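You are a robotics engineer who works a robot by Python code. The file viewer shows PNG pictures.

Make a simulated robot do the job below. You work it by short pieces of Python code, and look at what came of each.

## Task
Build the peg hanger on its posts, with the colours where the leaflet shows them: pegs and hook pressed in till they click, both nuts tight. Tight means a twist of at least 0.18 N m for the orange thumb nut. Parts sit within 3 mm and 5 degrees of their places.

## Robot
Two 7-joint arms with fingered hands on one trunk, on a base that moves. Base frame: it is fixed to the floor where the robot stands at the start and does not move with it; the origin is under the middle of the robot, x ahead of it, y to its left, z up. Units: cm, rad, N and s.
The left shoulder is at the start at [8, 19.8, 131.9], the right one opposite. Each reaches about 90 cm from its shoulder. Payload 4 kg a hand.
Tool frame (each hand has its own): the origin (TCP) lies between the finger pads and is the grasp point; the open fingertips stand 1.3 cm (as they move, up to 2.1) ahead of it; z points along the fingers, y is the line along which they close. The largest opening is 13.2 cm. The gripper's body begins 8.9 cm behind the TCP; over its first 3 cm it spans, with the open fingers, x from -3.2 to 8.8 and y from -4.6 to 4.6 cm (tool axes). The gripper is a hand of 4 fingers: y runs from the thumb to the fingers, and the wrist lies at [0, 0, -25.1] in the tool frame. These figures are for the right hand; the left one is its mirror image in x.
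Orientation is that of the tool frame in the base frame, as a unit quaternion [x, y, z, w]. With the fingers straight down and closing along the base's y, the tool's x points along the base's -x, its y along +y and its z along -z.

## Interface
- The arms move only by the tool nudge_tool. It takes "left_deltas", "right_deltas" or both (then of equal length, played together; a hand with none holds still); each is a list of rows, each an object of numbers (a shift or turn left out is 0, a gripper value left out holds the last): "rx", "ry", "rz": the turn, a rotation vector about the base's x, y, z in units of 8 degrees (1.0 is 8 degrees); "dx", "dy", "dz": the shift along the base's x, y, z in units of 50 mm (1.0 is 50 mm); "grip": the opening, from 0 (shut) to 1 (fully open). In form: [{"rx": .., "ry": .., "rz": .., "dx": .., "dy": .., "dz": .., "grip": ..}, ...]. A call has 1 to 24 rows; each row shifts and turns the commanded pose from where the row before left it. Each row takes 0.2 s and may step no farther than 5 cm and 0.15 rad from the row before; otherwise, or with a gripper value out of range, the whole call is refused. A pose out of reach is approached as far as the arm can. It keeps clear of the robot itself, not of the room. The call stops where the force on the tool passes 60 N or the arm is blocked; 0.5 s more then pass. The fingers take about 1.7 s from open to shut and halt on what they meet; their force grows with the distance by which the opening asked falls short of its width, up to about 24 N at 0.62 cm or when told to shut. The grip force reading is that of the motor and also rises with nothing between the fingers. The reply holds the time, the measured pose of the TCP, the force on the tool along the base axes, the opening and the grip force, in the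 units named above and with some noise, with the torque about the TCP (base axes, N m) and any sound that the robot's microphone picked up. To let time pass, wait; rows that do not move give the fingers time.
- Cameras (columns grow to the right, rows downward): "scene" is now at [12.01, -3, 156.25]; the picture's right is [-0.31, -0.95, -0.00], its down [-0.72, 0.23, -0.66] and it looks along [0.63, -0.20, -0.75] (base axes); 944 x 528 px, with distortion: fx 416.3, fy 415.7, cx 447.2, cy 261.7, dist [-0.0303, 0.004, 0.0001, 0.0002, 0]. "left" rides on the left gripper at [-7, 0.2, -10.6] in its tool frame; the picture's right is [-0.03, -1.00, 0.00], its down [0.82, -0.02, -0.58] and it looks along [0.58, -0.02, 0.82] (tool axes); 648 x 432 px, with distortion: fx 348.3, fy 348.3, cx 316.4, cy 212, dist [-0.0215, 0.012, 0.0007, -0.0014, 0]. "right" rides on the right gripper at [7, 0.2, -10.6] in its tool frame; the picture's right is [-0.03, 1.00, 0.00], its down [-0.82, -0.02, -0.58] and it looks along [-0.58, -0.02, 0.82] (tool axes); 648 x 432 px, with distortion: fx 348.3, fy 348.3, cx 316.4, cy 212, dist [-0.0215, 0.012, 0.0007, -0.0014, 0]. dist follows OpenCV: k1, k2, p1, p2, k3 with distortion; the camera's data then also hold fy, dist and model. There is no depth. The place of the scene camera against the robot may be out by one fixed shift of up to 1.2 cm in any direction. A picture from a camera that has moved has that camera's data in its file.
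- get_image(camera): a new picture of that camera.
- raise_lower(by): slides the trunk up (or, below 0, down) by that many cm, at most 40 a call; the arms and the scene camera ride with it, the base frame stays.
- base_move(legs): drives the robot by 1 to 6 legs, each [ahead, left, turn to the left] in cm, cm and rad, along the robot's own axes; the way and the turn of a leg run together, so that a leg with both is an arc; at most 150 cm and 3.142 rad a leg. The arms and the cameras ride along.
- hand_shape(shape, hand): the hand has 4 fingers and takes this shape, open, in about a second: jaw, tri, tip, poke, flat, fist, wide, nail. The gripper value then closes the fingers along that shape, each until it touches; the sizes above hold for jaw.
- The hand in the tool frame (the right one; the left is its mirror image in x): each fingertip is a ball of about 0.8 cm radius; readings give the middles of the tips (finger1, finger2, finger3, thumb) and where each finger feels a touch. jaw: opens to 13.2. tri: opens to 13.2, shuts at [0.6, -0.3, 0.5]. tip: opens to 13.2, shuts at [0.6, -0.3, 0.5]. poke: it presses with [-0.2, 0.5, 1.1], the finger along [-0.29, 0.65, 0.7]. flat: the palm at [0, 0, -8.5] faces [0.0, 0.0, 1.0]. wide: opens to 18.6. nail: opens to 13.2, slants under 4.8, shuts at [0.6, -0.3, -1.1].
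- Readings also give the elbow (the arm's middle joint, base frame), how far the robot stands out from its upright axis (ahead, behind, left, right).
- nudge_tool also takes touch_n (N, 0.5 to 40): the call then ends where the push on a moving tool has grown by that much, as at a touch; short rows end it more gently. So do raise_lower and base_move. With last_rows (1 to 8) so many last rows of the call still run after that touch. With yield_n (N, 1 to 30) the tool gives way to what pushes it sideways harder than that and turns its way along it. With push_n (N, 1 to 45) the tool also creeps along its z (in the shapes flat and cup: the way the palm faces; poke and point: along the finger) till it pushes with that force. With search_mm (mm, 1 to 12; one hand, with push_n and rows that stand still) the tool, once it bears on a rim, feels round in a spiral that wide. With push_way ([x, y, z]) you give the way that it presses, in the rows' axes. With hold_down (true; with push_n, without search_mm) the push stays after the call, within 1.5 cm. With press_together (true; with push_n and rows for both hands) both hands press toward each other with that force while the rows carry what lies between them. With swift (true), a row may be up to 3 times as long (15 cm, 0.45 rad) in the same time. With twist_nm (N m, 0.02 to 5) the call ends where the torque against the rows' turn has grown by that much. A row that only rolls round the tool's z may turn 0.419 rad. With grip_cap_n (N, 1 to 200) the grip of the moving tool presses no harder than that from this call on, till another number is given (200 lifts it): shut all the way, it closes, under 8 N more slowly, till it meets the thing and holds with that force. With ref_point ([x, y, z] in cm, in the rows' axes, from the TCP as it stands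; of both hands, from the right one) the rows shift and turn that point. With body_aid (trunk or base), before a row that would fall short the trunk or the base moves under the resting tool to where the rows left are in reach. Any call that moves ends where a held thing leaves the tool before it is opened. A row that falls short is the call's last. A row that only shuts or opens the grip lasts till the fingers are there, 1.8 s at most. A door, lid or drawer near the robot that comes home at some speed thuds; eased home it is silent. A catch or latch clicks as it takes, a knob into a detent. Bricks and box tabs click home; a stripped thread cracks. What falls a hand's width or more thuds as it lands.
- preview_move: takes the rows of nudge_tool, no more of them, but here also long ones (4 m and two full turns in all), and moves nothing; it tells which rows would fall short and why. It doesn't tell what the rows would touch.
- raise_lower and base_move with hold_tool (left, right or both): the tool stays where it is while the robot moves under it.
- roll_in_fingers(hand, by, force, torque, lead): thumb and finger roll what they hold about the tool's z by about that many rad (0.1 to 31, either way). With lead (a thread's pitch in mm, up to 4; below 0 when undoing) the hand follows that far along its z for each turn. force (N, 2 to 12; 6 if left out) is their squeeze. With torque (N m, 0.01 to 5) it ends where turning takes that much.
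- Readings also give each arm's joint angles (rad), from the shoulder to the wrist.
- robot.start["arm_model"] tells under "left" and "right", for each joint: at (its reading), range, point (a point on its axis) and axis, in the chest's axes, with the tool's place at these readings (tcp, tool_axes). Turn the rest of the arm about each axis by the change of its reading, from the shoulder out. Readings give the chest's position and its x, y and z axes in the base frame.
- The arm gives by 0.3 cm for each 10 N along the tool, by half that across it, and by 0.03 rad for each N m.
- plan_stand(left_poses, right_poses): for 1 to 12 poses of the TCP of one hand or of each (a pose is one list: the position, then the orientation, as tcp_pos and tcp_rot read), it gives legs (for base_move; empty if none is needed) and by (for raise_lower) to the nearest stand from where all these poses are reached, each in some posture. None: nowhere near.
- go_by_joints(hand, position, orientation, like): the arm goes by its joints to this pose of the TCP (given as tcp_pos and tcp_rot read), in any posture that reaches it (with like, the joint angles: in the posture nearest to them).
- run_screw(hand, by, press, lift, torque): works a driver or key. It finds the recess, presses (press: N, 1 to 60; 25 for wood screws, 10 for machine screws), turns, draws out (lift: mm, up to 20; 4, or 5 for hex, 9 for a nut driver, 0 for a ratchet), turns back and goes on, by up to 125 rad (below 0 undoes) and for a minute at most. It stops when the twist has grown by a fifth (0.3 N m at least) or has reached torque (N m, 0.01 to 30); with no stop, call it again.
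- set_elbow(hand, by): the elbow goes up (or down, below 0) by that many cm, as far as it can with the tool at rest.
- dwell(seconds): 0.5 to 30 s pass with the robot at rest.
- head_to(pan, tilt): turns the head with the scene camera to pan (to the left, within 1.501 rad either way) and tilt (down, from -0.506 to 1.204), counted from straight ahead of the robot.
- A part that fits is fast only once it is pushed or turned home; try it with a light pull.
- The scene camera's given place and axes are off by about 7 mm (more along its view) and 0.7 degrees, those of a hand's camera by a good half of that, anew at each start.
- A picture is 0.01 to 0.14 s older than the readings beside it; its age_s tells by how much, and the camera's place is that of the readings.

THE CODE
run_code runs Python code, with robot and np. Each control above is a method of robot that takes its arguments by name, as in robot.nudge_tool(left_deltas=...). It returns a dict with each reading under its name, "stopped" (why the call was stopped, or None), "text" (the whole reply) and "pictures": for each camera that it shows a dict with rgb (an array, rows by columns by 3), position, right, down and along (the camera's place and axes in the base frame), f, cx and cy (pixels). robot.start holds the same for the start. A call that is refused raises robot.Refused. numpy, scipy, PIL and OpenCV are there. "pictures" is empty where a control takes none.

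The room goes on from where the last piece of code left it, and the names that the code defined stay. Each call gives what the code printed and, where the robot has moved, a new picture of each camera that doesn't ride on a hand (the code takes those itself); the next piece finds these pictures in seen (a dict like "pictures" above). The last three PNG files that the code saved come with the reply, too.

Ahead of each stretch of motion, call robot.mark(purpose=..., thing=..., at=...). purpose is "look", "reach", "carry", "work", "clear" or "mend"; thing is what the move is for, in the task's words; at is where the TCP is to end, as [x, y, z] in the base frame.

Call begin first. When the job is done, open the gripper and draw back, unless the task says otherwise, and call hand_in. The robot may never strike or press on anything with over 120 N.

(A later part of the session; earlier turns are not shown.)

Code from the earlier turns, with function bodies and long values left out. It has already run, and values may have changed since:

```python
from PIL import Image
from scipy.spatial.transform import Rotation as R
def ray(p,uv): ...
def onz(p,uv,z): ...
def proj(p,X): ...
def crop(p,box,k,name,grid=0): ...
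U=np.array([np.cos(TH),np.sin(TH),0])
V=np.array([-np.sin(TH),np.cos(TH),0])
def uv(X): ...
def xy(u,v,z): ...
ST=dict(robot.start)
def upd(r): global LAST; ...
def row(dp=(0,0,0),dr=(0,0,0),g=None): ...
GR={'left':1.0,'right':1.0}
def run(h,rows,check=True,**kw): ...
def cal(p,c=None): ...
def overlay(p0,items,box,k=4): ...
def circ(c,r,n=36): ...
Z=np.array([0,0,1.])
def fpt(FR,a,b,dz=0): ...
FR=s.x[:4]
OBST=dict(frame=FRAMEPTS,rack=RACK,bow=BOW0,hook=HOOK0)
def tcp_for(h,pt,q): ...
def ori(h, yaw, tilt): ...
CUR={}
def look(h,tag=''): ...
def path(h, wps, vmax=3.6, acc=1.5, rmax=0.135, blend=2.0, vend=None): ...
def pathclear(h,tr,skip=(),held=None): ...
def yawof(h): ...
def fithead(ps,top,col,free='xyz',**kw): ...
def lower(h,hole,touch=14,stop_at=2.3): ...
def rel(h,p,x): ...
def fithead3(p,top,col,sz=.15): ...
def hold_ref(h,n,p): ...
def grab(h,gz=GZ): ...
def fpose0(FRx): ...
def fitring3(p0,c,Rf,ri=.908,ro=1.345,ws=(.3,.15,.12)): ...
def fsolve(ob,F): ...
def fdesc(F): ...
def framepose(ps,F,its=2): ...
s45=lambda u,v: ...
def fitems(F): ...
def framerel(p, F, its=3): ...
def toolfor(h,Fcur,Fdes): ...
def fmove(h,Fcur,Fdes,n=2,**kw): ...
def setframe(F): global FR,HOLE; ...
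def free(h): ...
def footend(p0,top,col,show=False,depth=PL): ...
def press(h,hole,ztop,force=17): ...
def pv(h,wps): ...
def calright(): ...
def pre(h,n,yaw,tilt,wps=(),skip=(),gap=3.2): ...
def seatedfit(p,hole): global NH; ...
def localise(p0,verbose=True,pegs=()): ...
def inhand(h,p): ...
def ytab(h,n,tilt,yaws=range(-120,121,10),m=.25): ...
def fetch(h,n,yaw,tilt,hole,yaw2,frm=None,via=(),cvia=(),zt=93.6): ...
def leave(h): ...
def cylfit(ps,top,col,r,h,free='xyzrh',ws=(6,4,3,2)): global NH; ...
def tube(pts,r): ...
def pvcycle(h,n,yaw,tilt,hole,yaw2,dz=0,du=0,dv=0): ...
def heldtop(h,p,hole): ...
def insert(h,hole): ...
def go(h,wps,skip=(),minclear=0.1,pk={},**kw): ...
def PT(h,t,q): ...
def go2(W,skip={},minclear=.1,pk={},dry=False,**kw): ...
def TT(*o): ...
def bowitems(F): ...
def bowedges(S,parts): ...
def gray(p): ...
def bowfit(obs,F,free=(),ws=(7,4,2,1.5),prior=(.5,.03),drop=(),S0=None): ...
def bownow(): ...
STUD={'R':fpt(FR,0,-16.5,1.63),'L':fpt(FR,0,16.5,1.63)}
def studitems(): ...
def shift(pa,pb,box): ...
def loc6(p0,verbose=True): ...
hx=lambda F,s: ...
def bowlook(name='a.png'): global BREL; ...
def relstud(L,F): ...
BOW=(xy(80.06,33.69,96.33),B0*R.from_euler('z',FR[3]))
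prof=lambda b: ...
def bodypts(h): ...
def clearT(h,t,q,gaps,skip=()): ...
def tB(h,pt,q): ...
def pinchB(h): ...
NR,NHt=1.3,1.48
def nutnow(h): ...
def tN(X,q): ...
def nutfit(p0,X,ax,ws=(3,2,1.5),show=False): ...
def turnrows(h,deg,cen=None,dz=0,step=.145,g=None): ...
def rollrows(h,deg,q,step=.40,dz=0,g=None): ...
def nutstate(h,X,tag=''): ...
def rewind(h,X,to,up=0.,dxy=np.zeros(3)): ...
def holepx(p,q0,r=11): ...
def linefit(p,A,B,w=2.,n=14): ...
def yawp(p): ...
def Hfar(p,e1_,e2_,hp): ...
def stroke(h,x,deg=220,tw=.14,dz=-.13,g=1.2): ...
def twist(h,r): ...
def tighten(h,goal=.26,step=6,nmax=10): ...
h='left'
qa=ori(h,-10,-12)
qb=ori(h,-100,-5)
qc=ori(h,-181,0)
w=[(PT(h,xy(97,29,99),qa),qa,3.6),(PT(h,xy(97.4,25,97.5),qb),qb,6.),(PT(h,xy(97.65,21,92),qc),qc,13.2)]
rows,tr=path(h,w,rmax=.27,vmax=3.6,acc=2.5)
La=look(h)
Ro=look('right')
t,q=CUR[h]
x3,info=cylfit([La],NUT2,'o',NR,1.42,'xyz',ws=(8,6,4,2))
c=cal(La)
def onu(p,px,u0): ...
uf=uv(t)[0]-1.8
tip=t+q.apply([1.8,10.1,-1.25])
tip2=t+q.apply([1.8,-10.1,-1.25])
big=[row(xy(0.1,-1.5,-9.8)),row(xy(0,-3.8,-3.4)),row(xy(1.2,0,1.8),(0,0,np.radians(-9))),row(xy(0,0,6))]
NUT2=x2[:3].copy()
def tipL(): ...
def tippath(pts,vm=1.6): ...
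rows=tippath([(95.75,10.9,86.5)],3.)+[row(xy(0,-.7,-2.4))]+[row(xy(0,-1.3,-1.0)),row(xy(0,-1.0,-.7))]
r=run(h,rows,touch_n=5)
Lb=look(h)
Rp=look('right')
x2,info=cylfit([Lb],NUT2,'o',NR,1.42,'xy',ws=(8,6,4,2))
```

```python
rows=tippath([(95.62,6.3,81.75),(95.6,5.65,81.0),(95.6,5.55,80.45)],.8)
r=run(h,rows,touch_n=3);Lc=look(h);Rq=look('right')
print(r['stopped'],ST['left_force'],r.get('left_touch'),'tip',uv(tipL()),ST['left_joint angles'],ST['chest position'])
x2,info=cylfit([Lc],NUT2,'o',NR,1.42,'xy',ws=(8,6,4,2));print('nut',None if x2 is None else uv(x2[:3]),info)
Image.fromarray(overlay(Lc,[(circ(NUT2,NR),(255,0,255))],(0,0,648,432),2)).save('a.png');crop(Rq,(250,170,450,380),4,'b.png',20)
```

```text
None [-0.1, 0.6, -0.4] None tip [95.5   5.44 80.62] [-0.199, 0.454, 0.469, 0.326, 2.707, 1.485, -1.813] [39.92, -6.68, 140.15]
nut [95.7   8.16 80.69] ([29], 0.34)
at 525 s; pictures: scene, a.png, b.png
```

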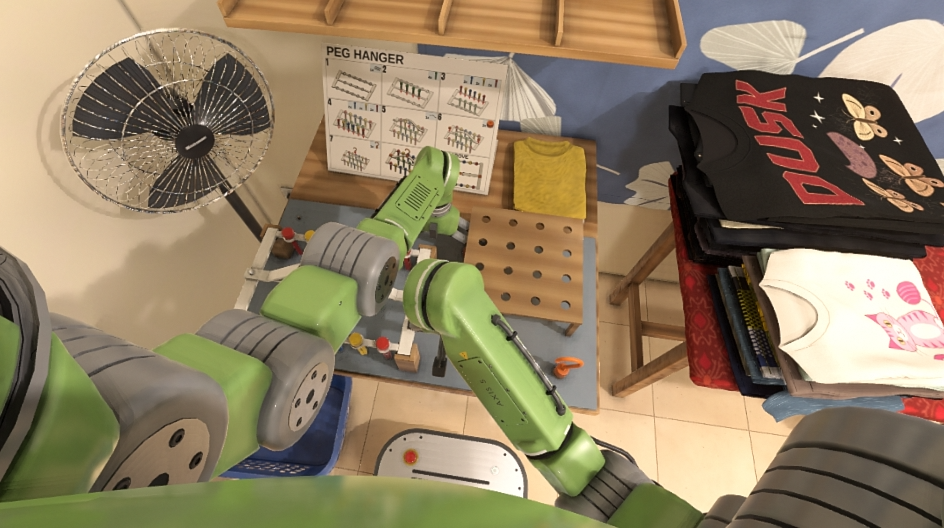

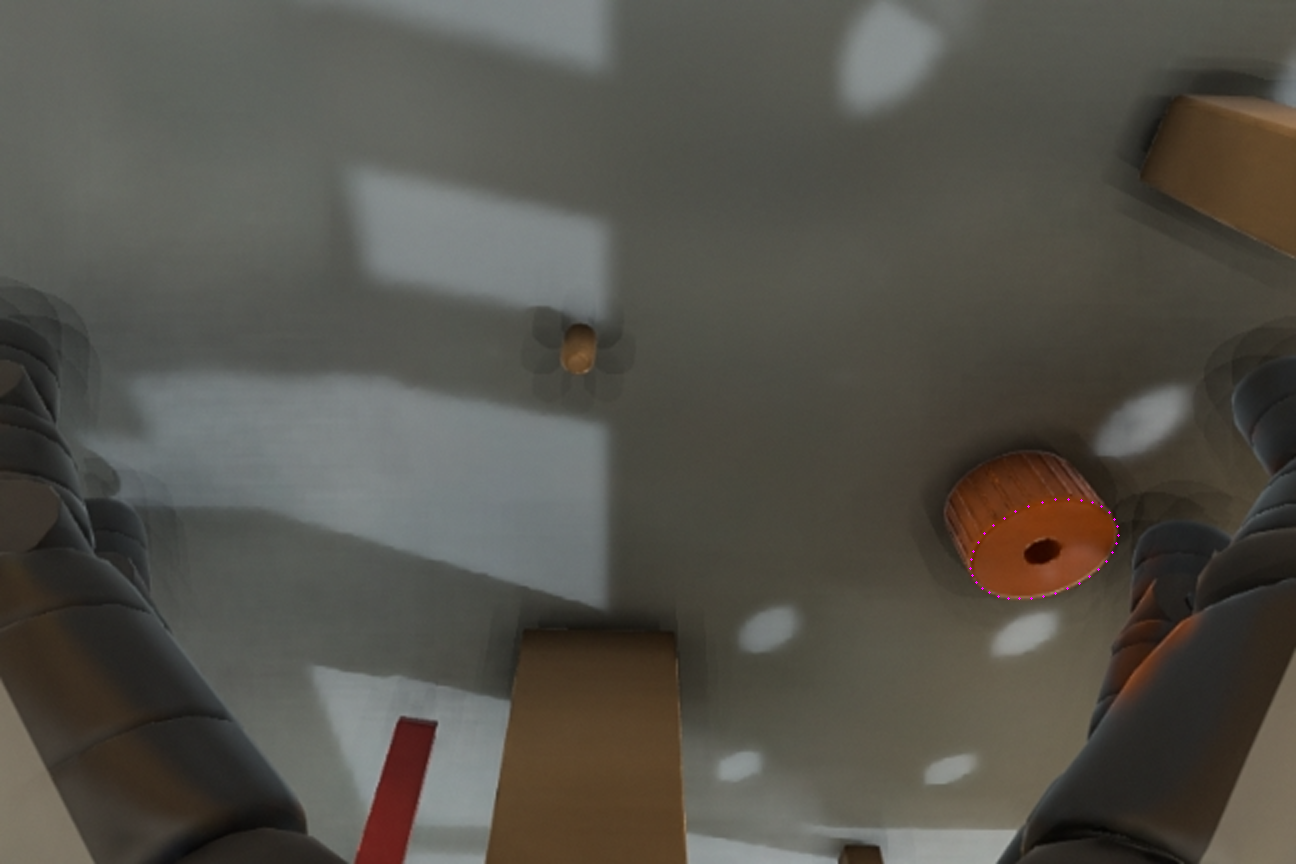

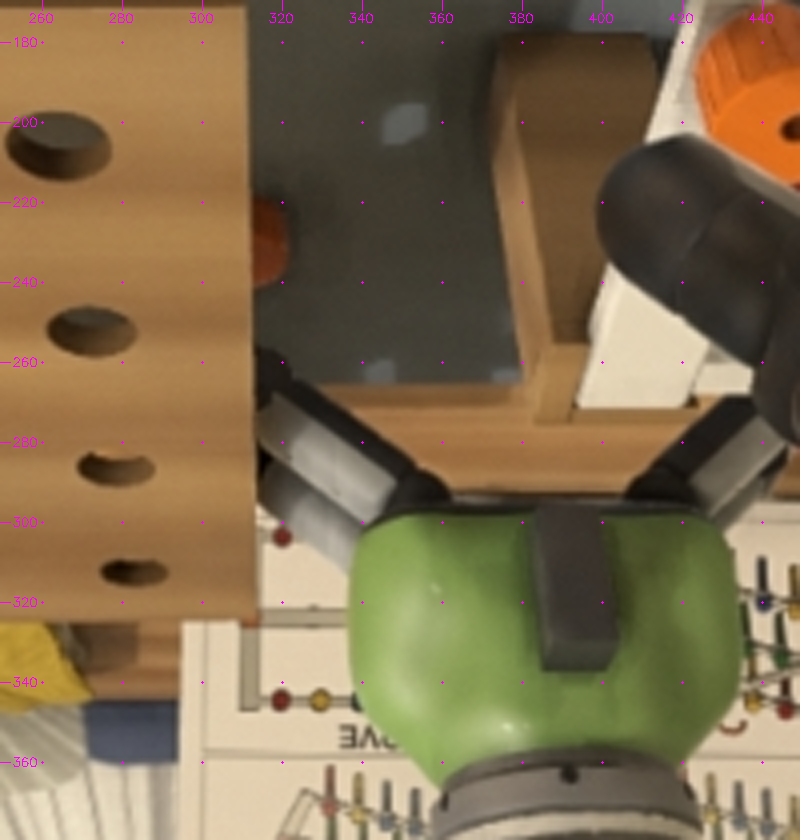

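```python
robot.mark(purpose='work',thing='orange thumb nut',at=list(xy(98.9,15.9,80.7)))
WG=18.6
def rake(g0,g1,d,n,rot=0):
    rows=[row(xy(*d)/n,(0,0,np.radians(rot)/n),g=(g0+(g1-g0)*(i+1)/n)/WG) for i in range(n)]
    r=run(h,rows+[row()],check=False);L=look(h);t,q=CUR[h]
    print(r['stopped'],ST['left_force'],r.get('left_touch'),'tip',uv(tipL()),ST['left_fingertips'],ST['left_finger_gap'],'tcp',uv(t));return L
def findnut(L,guess):
    x,info=cylfit([L],guess,'o',NR,1.42,'xy',ws=(14,10,6,4,2));print('nut',None if x is None else uv(x[:3]),info);return x
Ld=rake(18.6,15.4,(.25,.25,.85),5)
x2=findnut(Ld,np.r_[(tipL()+1.95*V)[:2],80.69])
Image.fromarray(overlay(Ld,[(circ(x2[:3] if x2 is not None else NUT2,NR),(255,0,255))],(0,0,648,432),2)).save('a.png')
```

```text
None [-0.2, 0.7, 0.3] None tip [95.72  7.64 80.06] [[-1.81, 8.24, 0.04], [1.74, 8.3, -0.07], [1.76, -8.21, -0.04], [-1.8, -8.43, -0.07]] 15.62 tcp [97.66 15.81 80.05]
nut [95.81  9.77 80.69] ([33], 0.31)
at 527 s; pictures: scene, a.png
```

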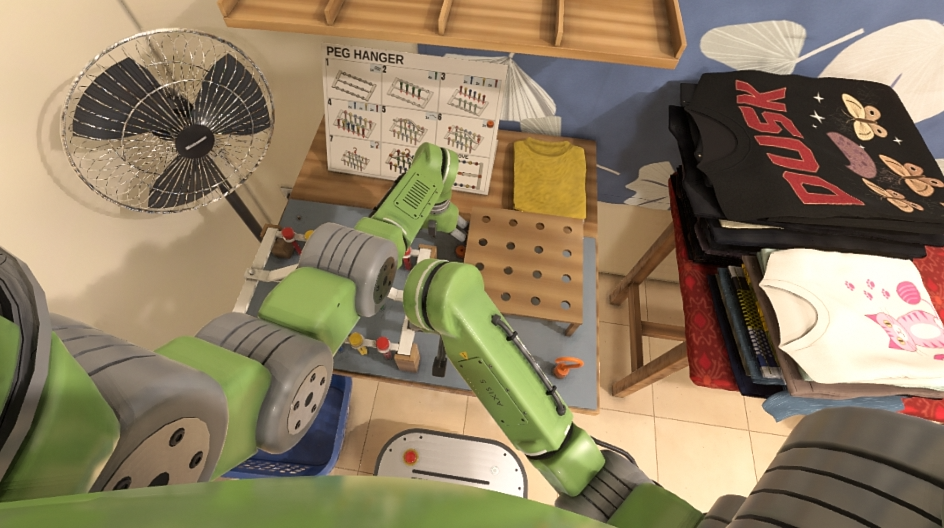

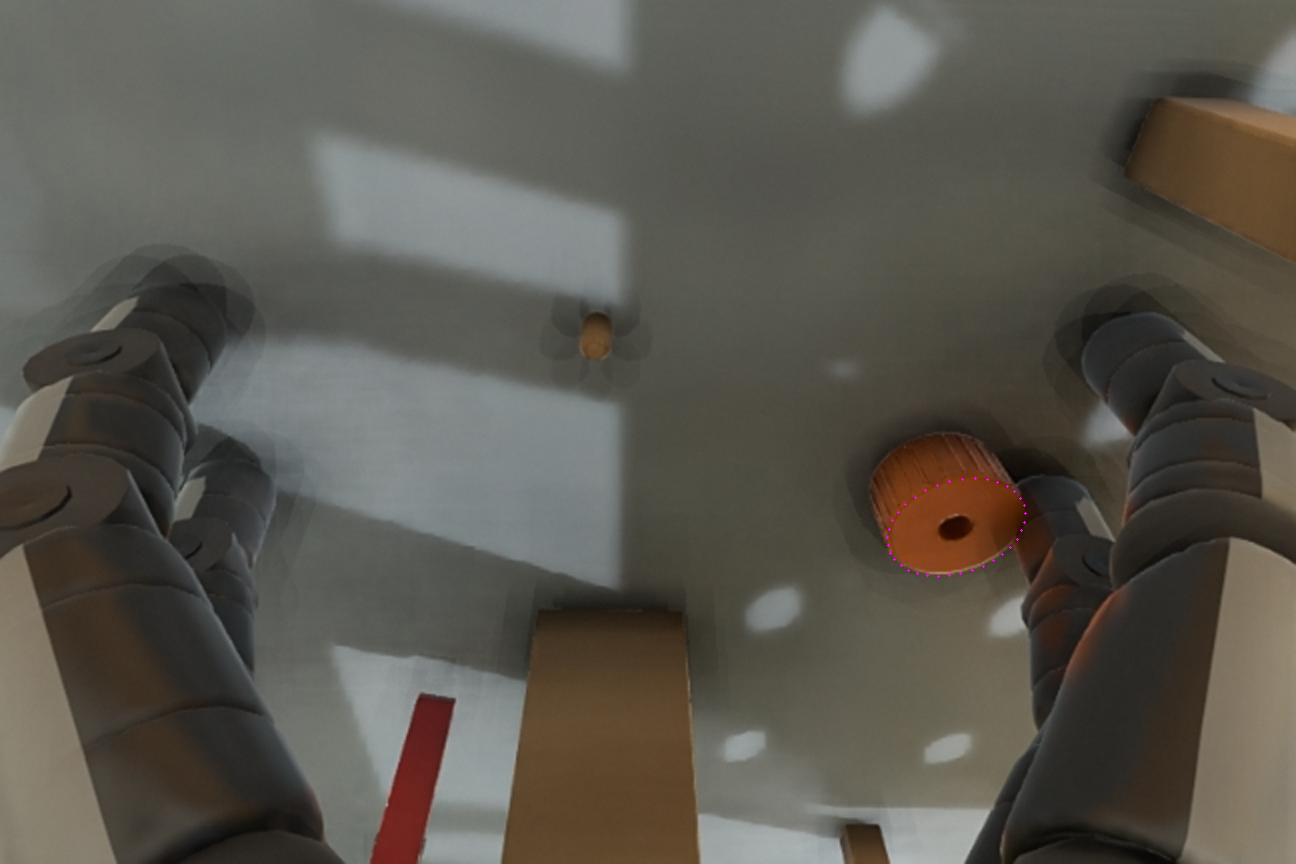

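```python
print('pin',TT((La,(388.5,78.5)),(Ld,(298.2,172.5))),TT((Lb,(356.5,163)),(La,(388.5,78.5))))
Le=rake(15.4,11.6,(.55,0,1.08),6)
x2=findnut(Le,np.r_[(tipL()+2.05*V)[:2],80.69])
Image.fromarray(overlay(Le,[(circ(x2[:3] if x2 is not None else NUT2,NR),(255,0,255))],(0,0,648,432),2)).save('a.png')
```

```text
pin (array([99.41, 16.75, 79.92]), array([0.08, 0.08])) (array([99.56, 16.84, 80.33]), array([0.05, 0.05]))
None [0.4, -0.2, -0.7] None tip [96.35  9.85 80.52] [[-1.79, 5.65, 0.69], [1.75, 5.7, 0.76], [1.83, -5.94, 0.75], [-1.77, -6.14, 0.68]] 11.47 tcp [98.26 15.75 81.29]
nut [95.63 12.08 80.69] ([60], 0.27)
at 529 s; pictures: scene, a.png
```

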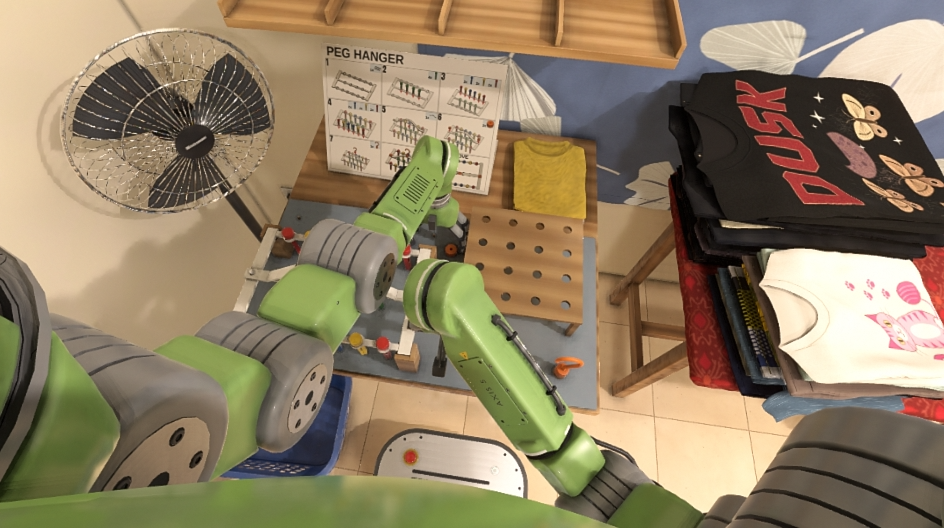

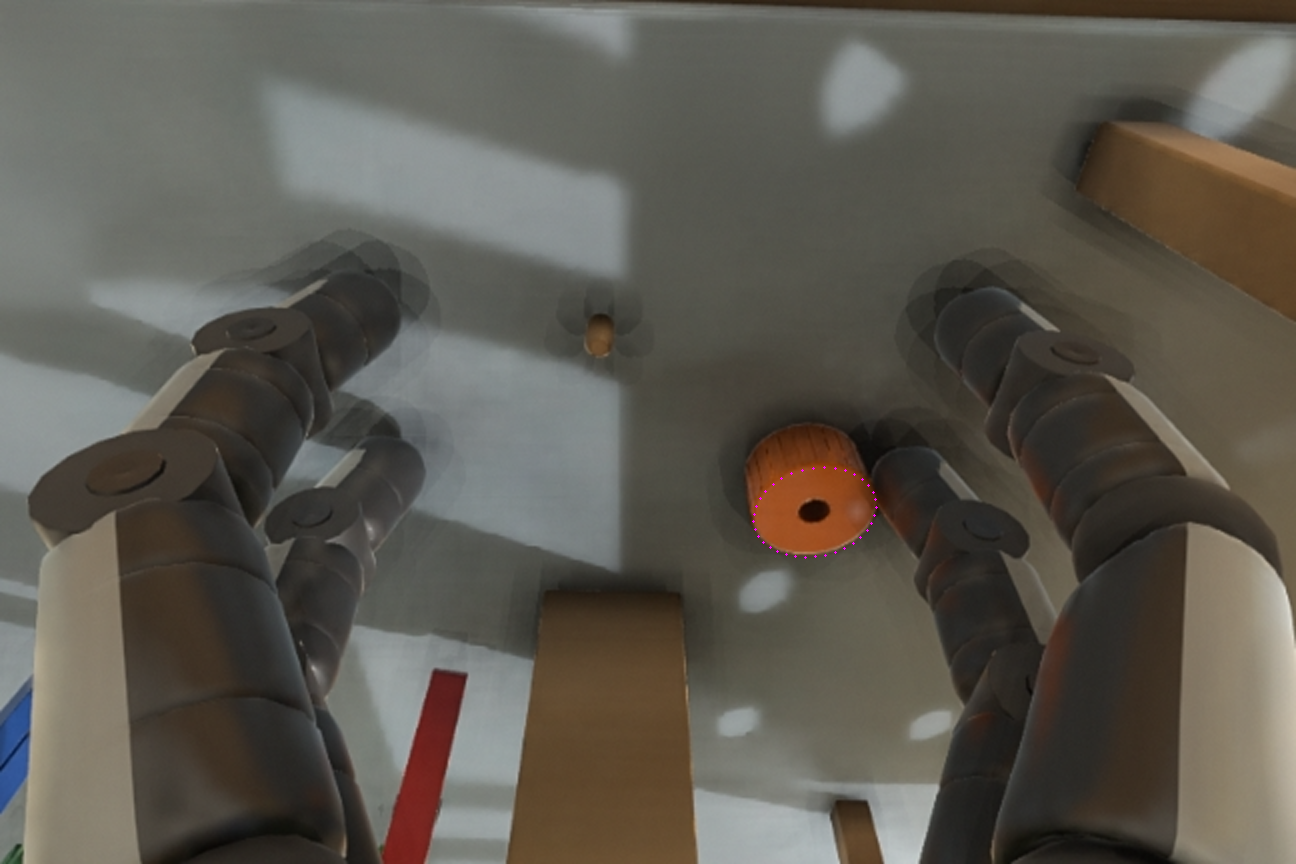

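```python
r=run(h,[row(xy(-.45,-.08,0)),row(xy(-.45,0,-.06))]+[row(xy(0,.85,0)/7,g=(11.6-(11.6-6.2)*(i+1)/7)/WG) for i in range(7)]+[row()],check=False);Lf=look(h);t,q=CUR[h]
print(r['stopped'],ST['left_force'],r.get('left_touch'),'tip',uv(tipL()),ST['left_fingertips'],ST['left_finger_gap'],'tcp',uv(t))
x2=findnut(Lf,np.r_[(tipL()+2.2*V)[:2],80.69])
Image.fromarray(overlay(Lf,[(circ(x2[:3] if x2 is not None else NUT2,NR),(255,0,255))],(0,0,648,432),2)).save('a.png')
print('pin',uv(onz(cal(Le),(299.5,172.5),80.0)))
```

```text
None [-0.5, 0.1, 0.2] None tip [95.53 13.28 80.61] [[-1.79, 3.11, 0.39], [1.82, 3.2, 0.51], [1.76, -3.28, 0.5], [-1.86, -3.27, 0.5]] 5.2 tcp [97.4  16.52 81.11]
nut [96.52 14.97 80.69] ([53], 0.25)
pin [99.3  16.65 80.  ]
at 532 s; pictures: scene, a.png
```

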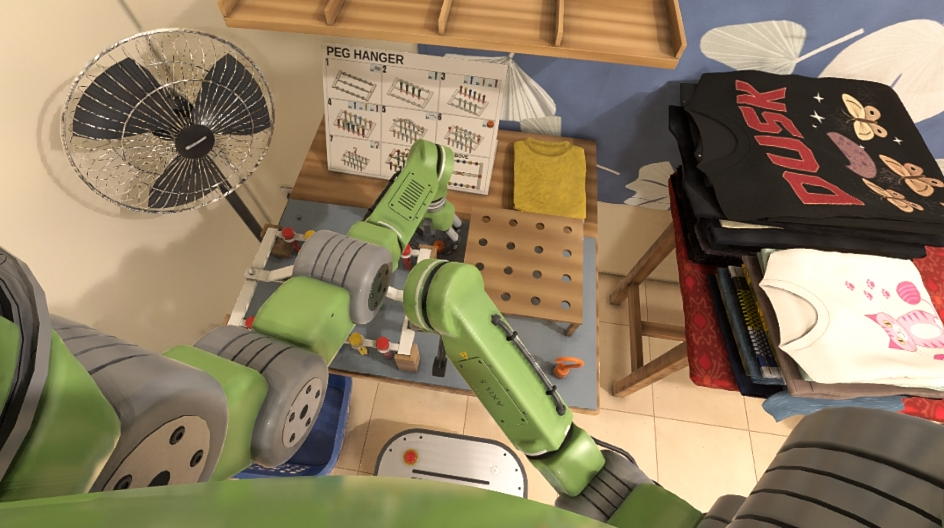

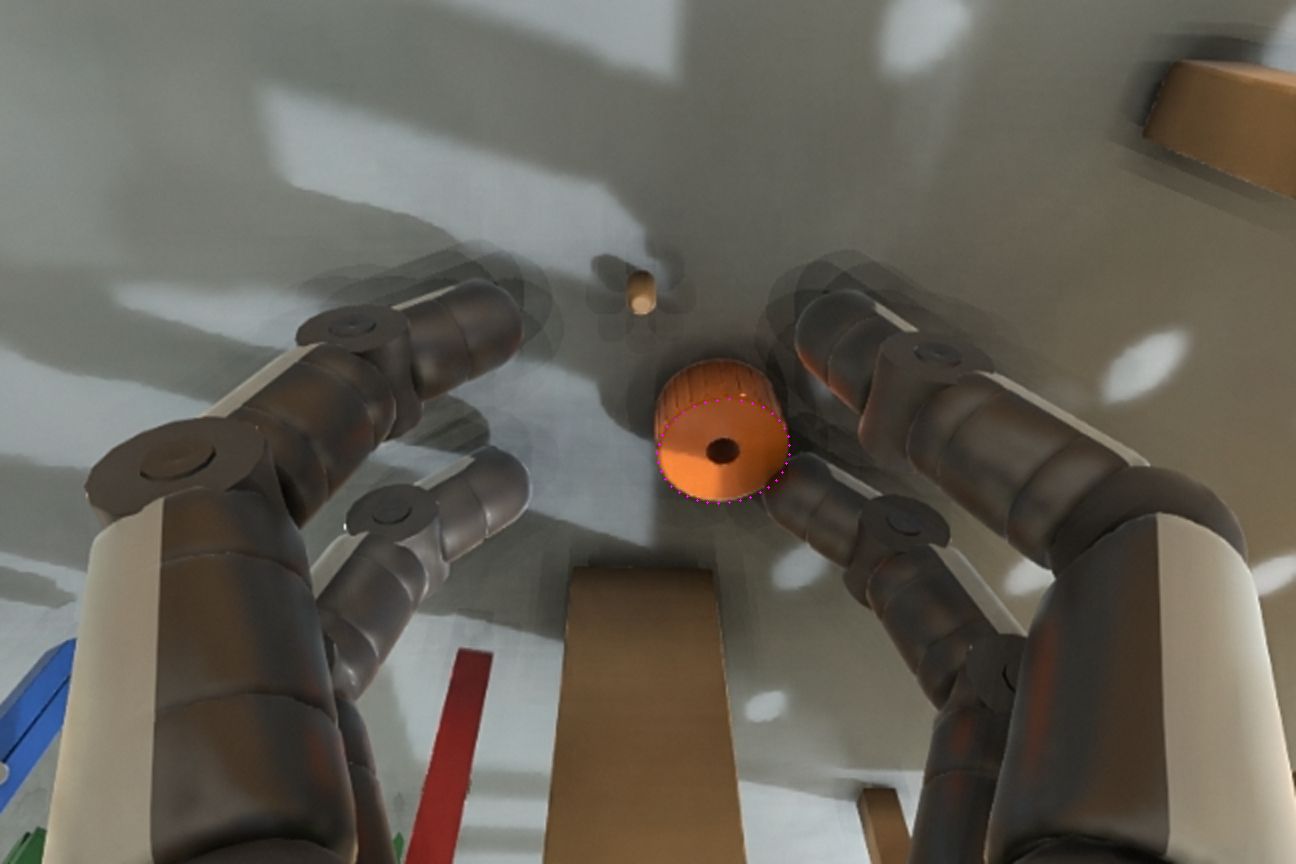

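```python
NUT2=x2[:3].copy();t,q=CUR[h];q2=ori(h,-205,0);dirc=xy(np.sin(np.radians(25)),np.cos(np.radians(25)),0)
t2=tB(h,np.r_[(NUT2+1.0*dirc)[:2],80.38],q2);dr=(q2*q.inv()).as_rotvec();print(uv(t2-t),np.degrees(dr))
r=run(h,[row((t2-t)/4,dr/4)]*4+[row(g=5.5/WG),row(g=4.8/WG),row(g=4.2/WG),row()],touch_n=5);Lg=look(h);t,q=CUR[h]
print(r['stopped'],ST['left_force'],r.get('left_touch'),ST['left_fingertips'],ST['left_finger_gap'],'tcp',uv(t))
x2=findnut(Lg,NUT2+.7*dirc);print('in tool',q.inv().apply(x2[:3]-t))
Image.fromarray(overlay(Lg,[(circ(x2[:3],NR),(255,0,255))],(130,50,520,340),3)).save('a.png')
```

```text
[ 1.18 -1.4  -0.23] [ -0.3   -0.13 -23.96]
None [0.5, -0.5, -0.1] None [[-1.8, 2.9, 0.45], [1.76, 2.89, 0.5], [1.83, -2.83, 0.41], [-1.81, -2.91, 0.59]] 4.32 tcp [98.62 15.19 80.83]
nut [96.6  15.24 80.69] ([40], 0.21)
in tool [ 1.85 -0.79  0.15]
at 534 s; pictures: scene, a.png
```

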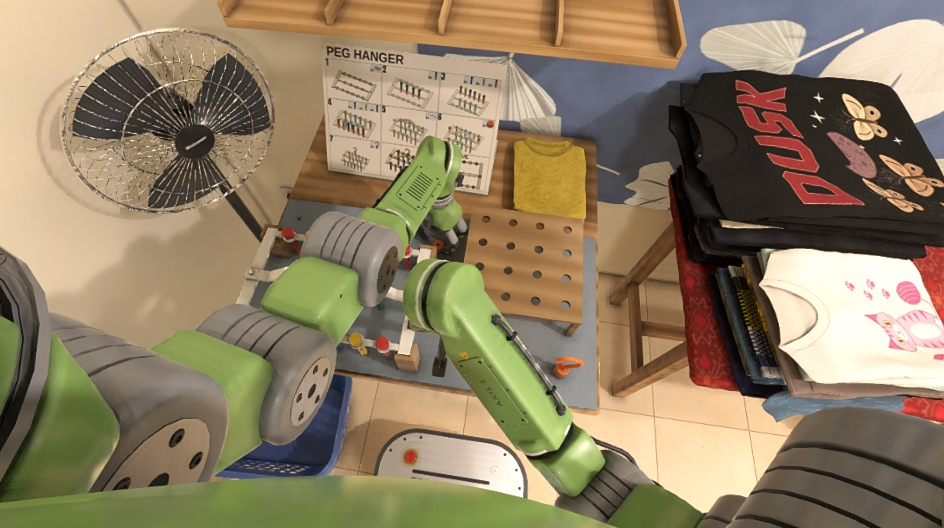

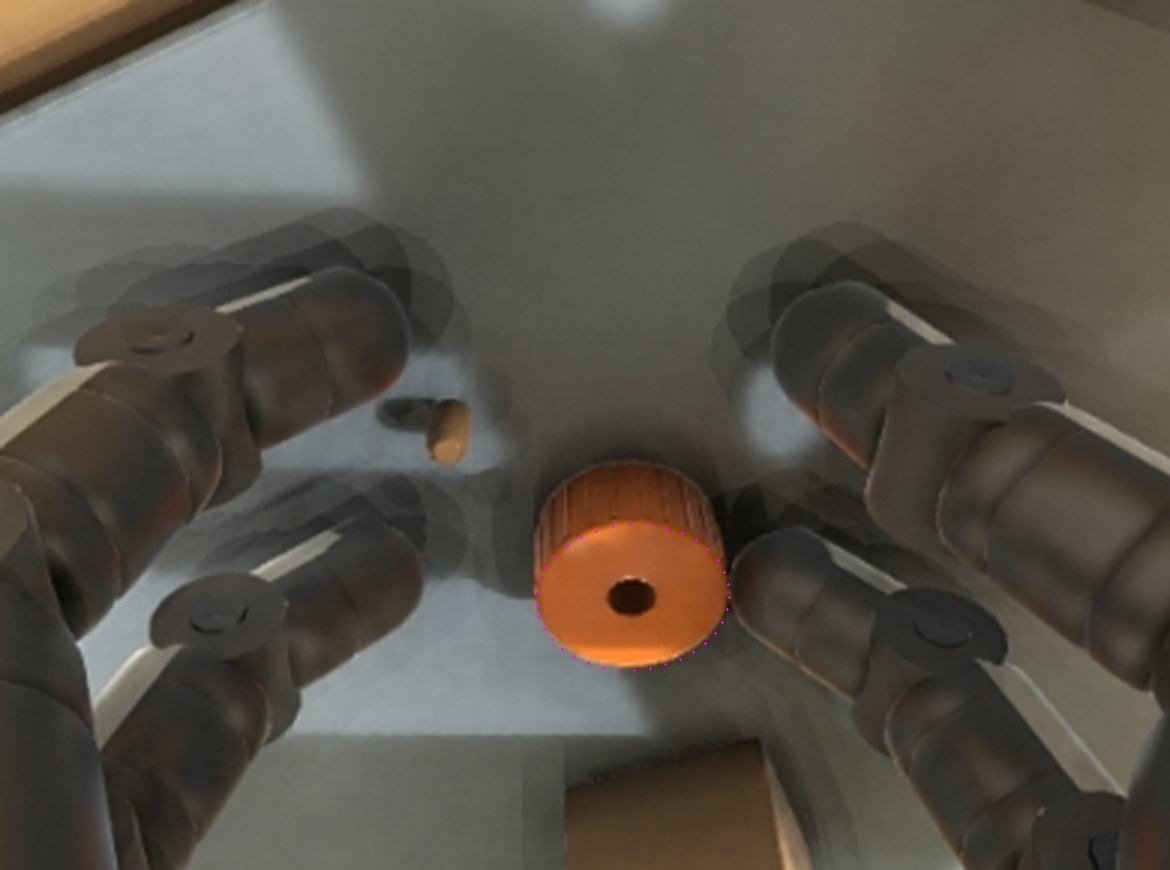

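```python
robot.mark(purpose='reach',thing='orange thumb nut',at=list(CUR[h][0]))
r=run(h,[row(q.apply([0,-.2,0]),g=3.7/WG),row(g=3.2/WG),row(g=2.8/WG),row(g=1.4/WG)],check=False);Lh=look(h);t,q=CUR[h]
print(r['stopped'],ST['left_force'],r.get('left_touch'),ST['left_fingertips'],ST['left_finger_gap'],ST['left_grasp_force'],'tcp',uv(t))
x2,info=cylfit([Lh],np.r_[pinchB(h)[:2],80.69],'o',NR,NHt,'xyz',ws=(8,6,4,2));print('in tool',q.inv().apply(x2[:3]-t),info)
Image.fromarray(overlay(Lh,[(circ(x2[:3],NR),(255,0,255))],(130,50,520,340),3)).save('a.png')
```

```text
None [0.0, 1.0, -0.7] [None, [1.9, 1.22, 0.34], [1.77, -1.25, 0.34], None] [[-1.84, 0.16, -0.25], [1.74, 1.73, 0.34], [1.77, -1.52, 0.32], [-1.83, -0.85, -0.03]] 2.2 24.4 tcp [98.53 15.26 80.86]
in tool [ 1.83 -0.06  0.09] ([33], 0.15)
at 540 s; pictures: scene, a.png
```

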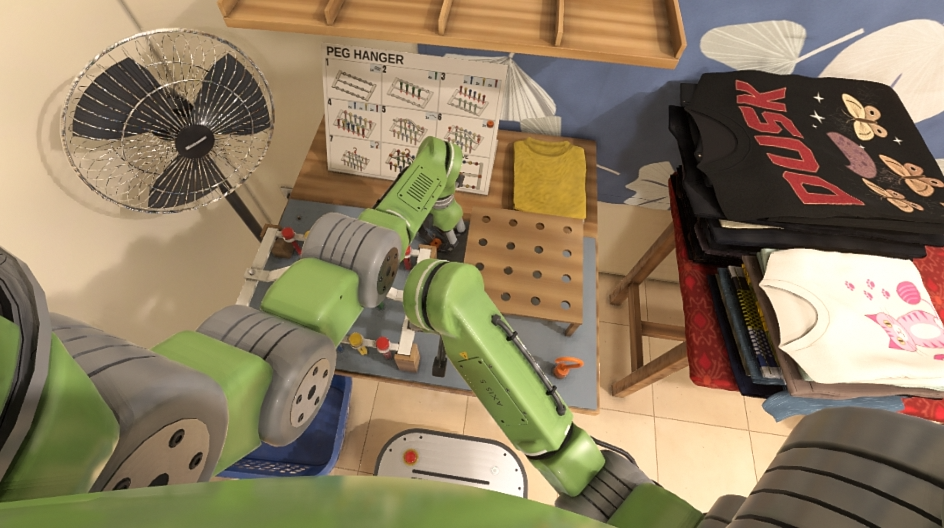

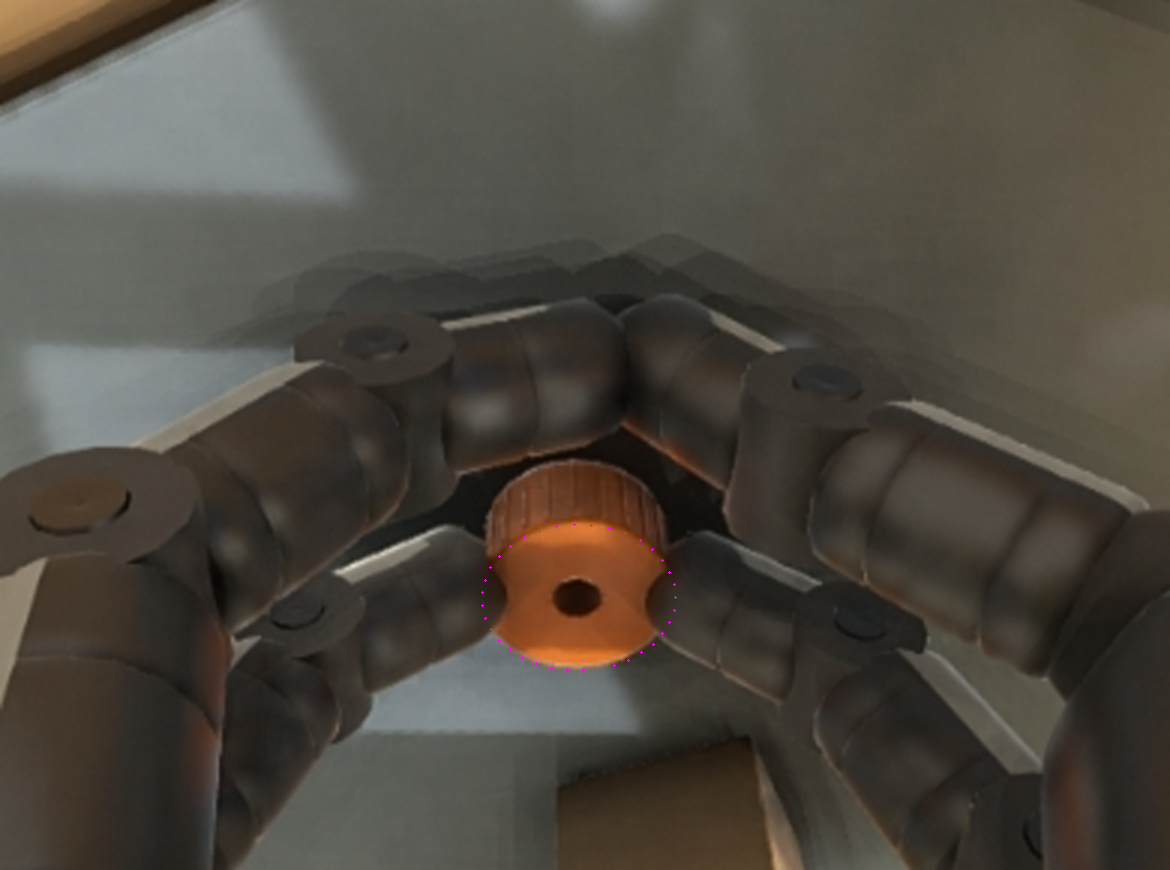

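```python
NREL=(q.inv().apply(x2[:3]-t),q.inv().apply(Z));n0=nutnow(h)[0]
qz=lambda y:R.from_euler('z',np.radians(y-yawof(h)))*q
qe=qz(18);c=cal(Lh)
for dz in (2,2.4,2.8,3.2): print(dz,proj(c,n0-(NHt+dz)*Z))
tg=STUD['L']+(NHt+2.6)*Z
W_=lambda X,qq:(PT(h,tN(X,qq),qq),qq)
w=[W_(n0+5*Z+.4*V,q),W_(n0+13.6*Z+2*V,qz(-190)),W_(xy(93.5,29,95.3),qz(-95)),W_(xy(87,44.5,95.3),qz(-5)),W_(tg,qe)]
rows,tr=path(h,w,rmax=.2,vmax=3.4,acc=1.3);print(len(rows),pathclear(h,tr,skip=('pins',)))
for k in range(0,len(rows)+1,3):
    tt=tcp_for(h,tr[0][k],tr[1][k]);cl=clearT(h,tt,tr[1][k],[(0,2.)],skip=('pins',));cl.pop('mat');print(k,uv(tt),cl)
big=[];t0,q0=CUR[h]
for pt,qq in w: t1=tcp_for(h,pt,qq);big.append(row(t1-t0,(qq*q0.inv()).as_rotvec()));t0,q0=t1,qq
big+=[row(-3.2*Z),row((0,0,0),(0,0,np.radians(-95))),row((0,0,0),(0,0,np.radians(-92)))]
print(robot.preview_move(left_deltas=big)['text'][:300])
```

```text
2 [321.71 202.32]
2.4 [321.64 197.84]
2.8 [321.57 193.53]
3.2 [321.5  189.38]
26 (0.8, 'rack')
0 [98.53 15.26 80.86] {'rack': 1.25, 'frame': 2.94}
3 [98.54 15.87 86.53] {'rack': 2.52, 'frame': 2.99}
6 [98.33 18.25 94.22] {}
9 [96.26 22.43 94.82] {}
12 [94.61 27.07 95.15] {}
15 [92.86 32.   95.39] {}
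18 [90.   36.85 95.39] {}
21 [86.72 42.25 95.39] {'bow': 2.46}
24 [81.05 47.71 94.78] {}
every row is in reach
left fingertips at the last pose, as now bent (base frame): [[91.8, 22.5, 91.5], [88.4, 24.4, 90.9], [88.0, 21.2, 91.0], [91.6, 21.5, 91.3]]
at 542 s; pictures: scene
```

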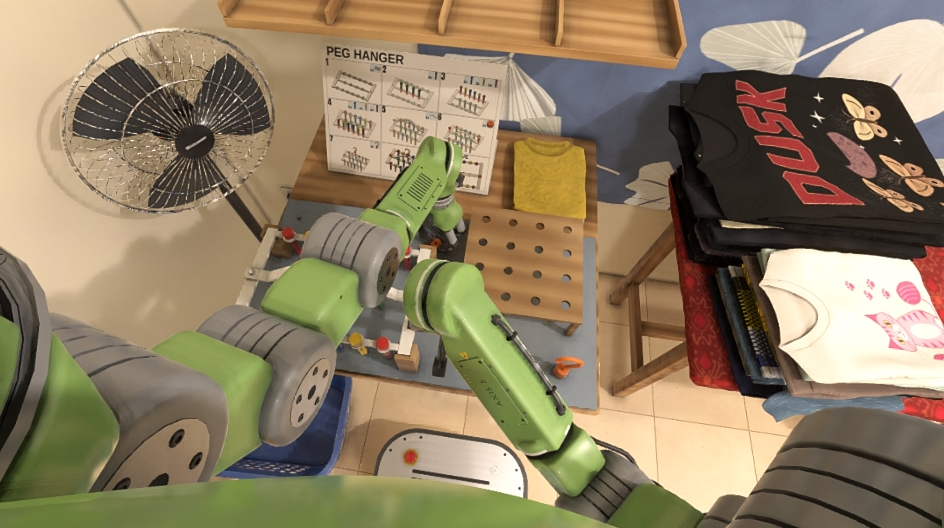

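```python
w[-1]=W_(STUD['L']+(NHt+2.4)*Z,qe)
rows,tr=path(h,w,rmax=.235,vmax=3.6,acc=1.3);print(len(rows))
robot.mark(purpose='carry',thing='orange thumb nut',at=list(tN(STUD['L']+.8*Z,qe)))
r=run(h,rows,check=False,swift=True);Li=look(h);print(r['stopped'],ST['left_force'],r.get('left_touch'),ST['left_joint angles'],r.get('heard'))
localise(Li);CUR[h]=Li['tcp']
x,info=cylfit([Li],nutnow(h)[0],'o',NR,NHt,'xyz',ws=(6,4,2));t,q=CUR[h];print(uv(x[:3]),info,'slip',q.inv().apply(x[:3]-t)-NREL[0],'nut-stud',uv(x[:3]-STUD['L']),proj(cal(Li),STUD['L']))
Image.fromarray(np.hstack([overlay(Li,[(circ(x[:3],NR),(255,0,255))]+studitems()+bowitems(BOW),(170,60,470,360),2.4),overlay(Li,studitems(),(300,175,345,220),16)])).save('a.png')
```

```text
23
None [0.1, 0.0, -0.6] [None, [1.88, 1.17, 0.25], [1.78, -1.19, 0.33], None] [0.658, -0.314, 1.031, 1.145, 2.243, 2.379, 0.33] None
  loc ['f3'] [0.06 0.06 0.02] sd [0.08 0.09 0.08] res 0.18
[80.46 50.06 94.14] ([44], 0.15) slip [0.   0.03 0.03] nut-stud [ 0.18 -0.09  3.89] [323.85 195.52]
at 548 s; pictures: scene, a.png
```

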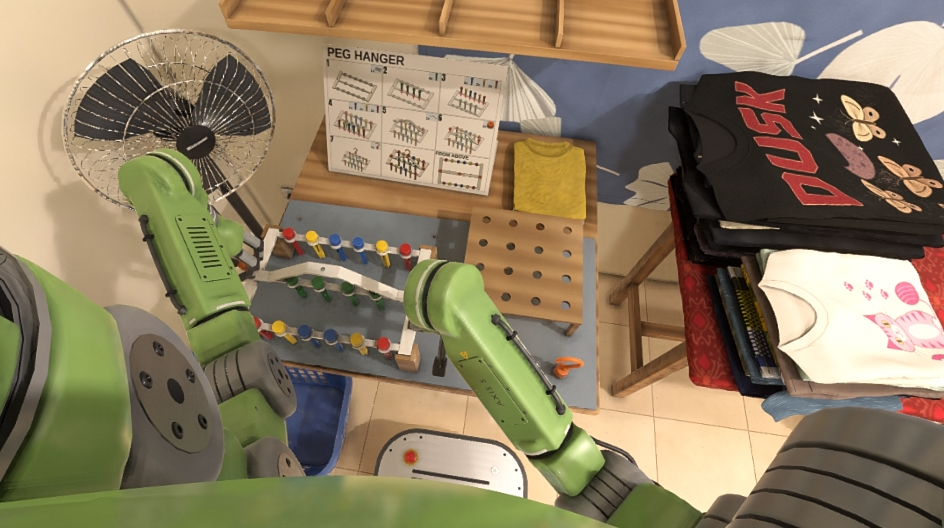

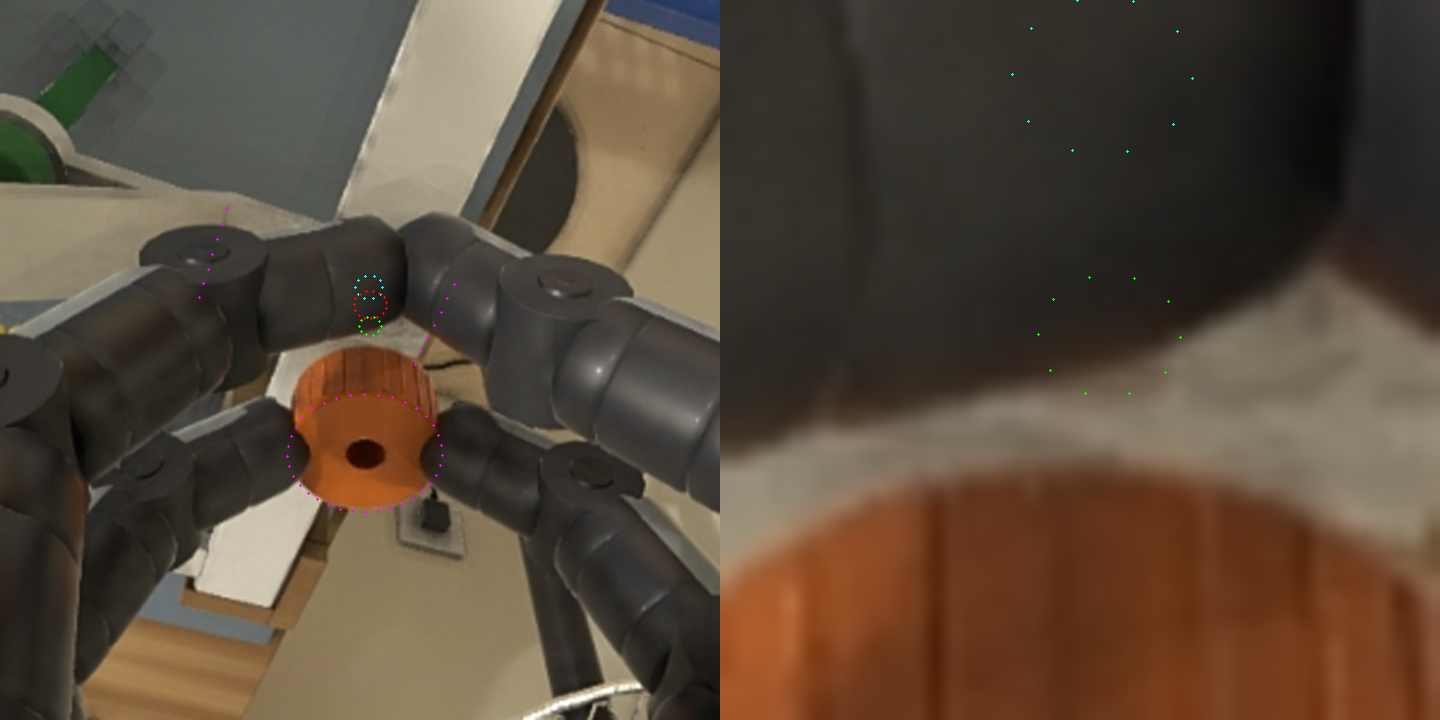

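```python
NREL=(q.inv().apply(x[:3]-t),NREL[1])
r=run(h,[row(xy(-.18,.09,-.55)),row()],check=False);Lj=look(h);localise(Lj);CUR[h]=Lj['tcp']
x,info=cylfit([Lj],nutnow(h)[0],'o',NR,NHt,'xyz',ws=(6,4,2));t,q=CUR[h];print(uv(x[:3]),info,'slip',q.inv().apply(x[:3]-t)-NREL[0],'nut-stud',uv(x[:3]-STUD['L']),proj(cal(Lj),STUD['L']))
ob=loc6(Lj)
Fx=fpose0(FR);bar=[np.array([fpt(FR,a,b) for a in np.arange(-10.5,10.6,.7)]) for b in (15.6,17.4)]
Image.fromarray(np.hstack([overlay(Lj,[(b,(255,0,0)) for b in bar]+studitems()+bowitems(BOW),(170,60,470,360),2.4),overlay(Lj,studitems(),(300,175,345,220),16)])).save('a.png')
Image.fromarray(Lj['rgb']).save('b.png')
```

```text
no landmarks
[80.17 50.02 93.48] ([44], 0.13) slip [0.04 0.   0.04] nut-stud [-0.11 -0.13  3.23] [322.88 208.2 ]
F3 [-0.27  0.04  0.  ]
M2 [-0.07 -0.05  0.  ]
at 550 s; pictures: scene, a.png, b.png
```

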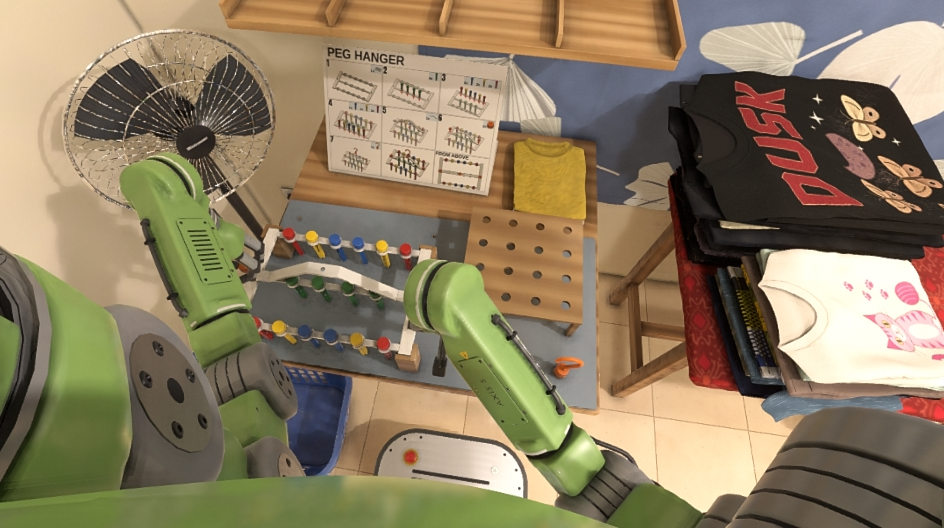

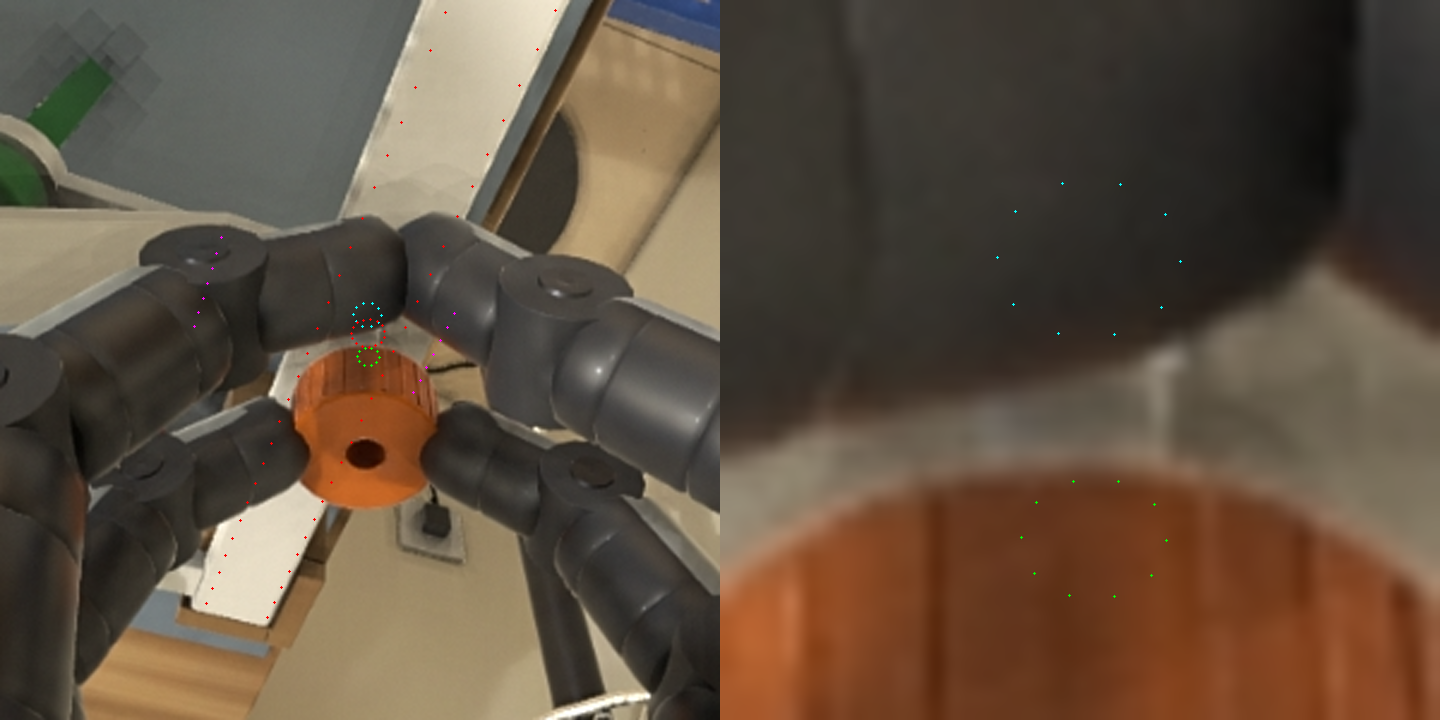

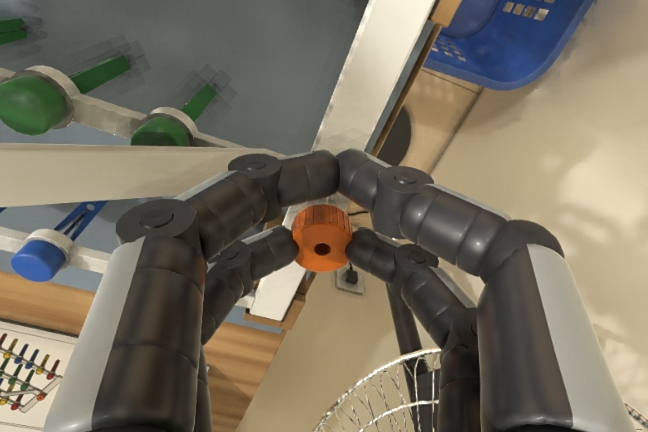

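```python
tz0=np.array(ST['left_tcp_pos'])
r=run(h,[row(.02*U-.9*Z),row(-.6*Z)]+[row(-.12*Z)]*12+[row()],check=False,touch_n=2.8);print(r['stopped'],ST['left_force'],r.get('heard'),uv(np.array(ST['left_tcp_pos'])-tz0))
Lk=look(h);localise(Lk);CUR[h]=Lk['tcp']
x,info=cylfit([Lk],nutnow(h)[0],'o',NR,NHt,'xyz',ws=(6,4,2));t,q=CUR[h];print(uv(x[:3]),info,'slip',q.inv().apply(x[:3]-t)-NREL[0],'nut-stud',uv(x[:3]-STUD['L']),r.get('left_touch'))
Image.fromarray(np.hstack([crop(Lj,(240,130,400,310),4,None),overlay(Lk,studitems()+bowitems(BOW),(240,130,400,310),4)])).save('a.png')
s=''
for y in range(-200,61,10):
    qq=ori(h,y,0);cc=clearT(h,tB(h,STUD['L']-.1*Z,qq),qq,[(0,2.),(3.4,3.4)]);cc.pop('mat');s+=' %d:%.1f'%(y,min(cc.values()))
print(s,ST['left_joint angles'])
```

```text
stopped in row 13 (left hand): the force on the tool changed by as much as was asked; the commanded pose now lies on the row's line, as far along as the tool got [2.3, 0.4, -1.5] None [-0.02  0.14 -2.58]
  no landmarks
[80.18 50.19 90.75] ([37], 0.12) slip [ 0.13 -0.02  0.11] nut-stud [-0.1   0.04  0.5 ] [None, [1.94, 1.19, 0.27], [1.81, -1.2, 0.3], None]
 -200:0.1 -190:0.1 -180:0.1 -170:0.1 -160:0.1 -150:0.1 -140:0.1 -130:0.1 -120:0.2 -110:0.2 -100:0.3 -90:0.3 -80:0.3 -70:0.2 -60:0.2 -50:0.1 -40:0.1 -30:0.1 -20:0.1 -10:0.1 0:0.1 10:0.1 20:0.1 30:0.0 40:-0.5 50:-0.6 60:-0.6 [0.663, -0.286, 0.925, 1.157, 2.32, 2.265, 0.401]
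at 556 s; pictures: scene, a.png
```

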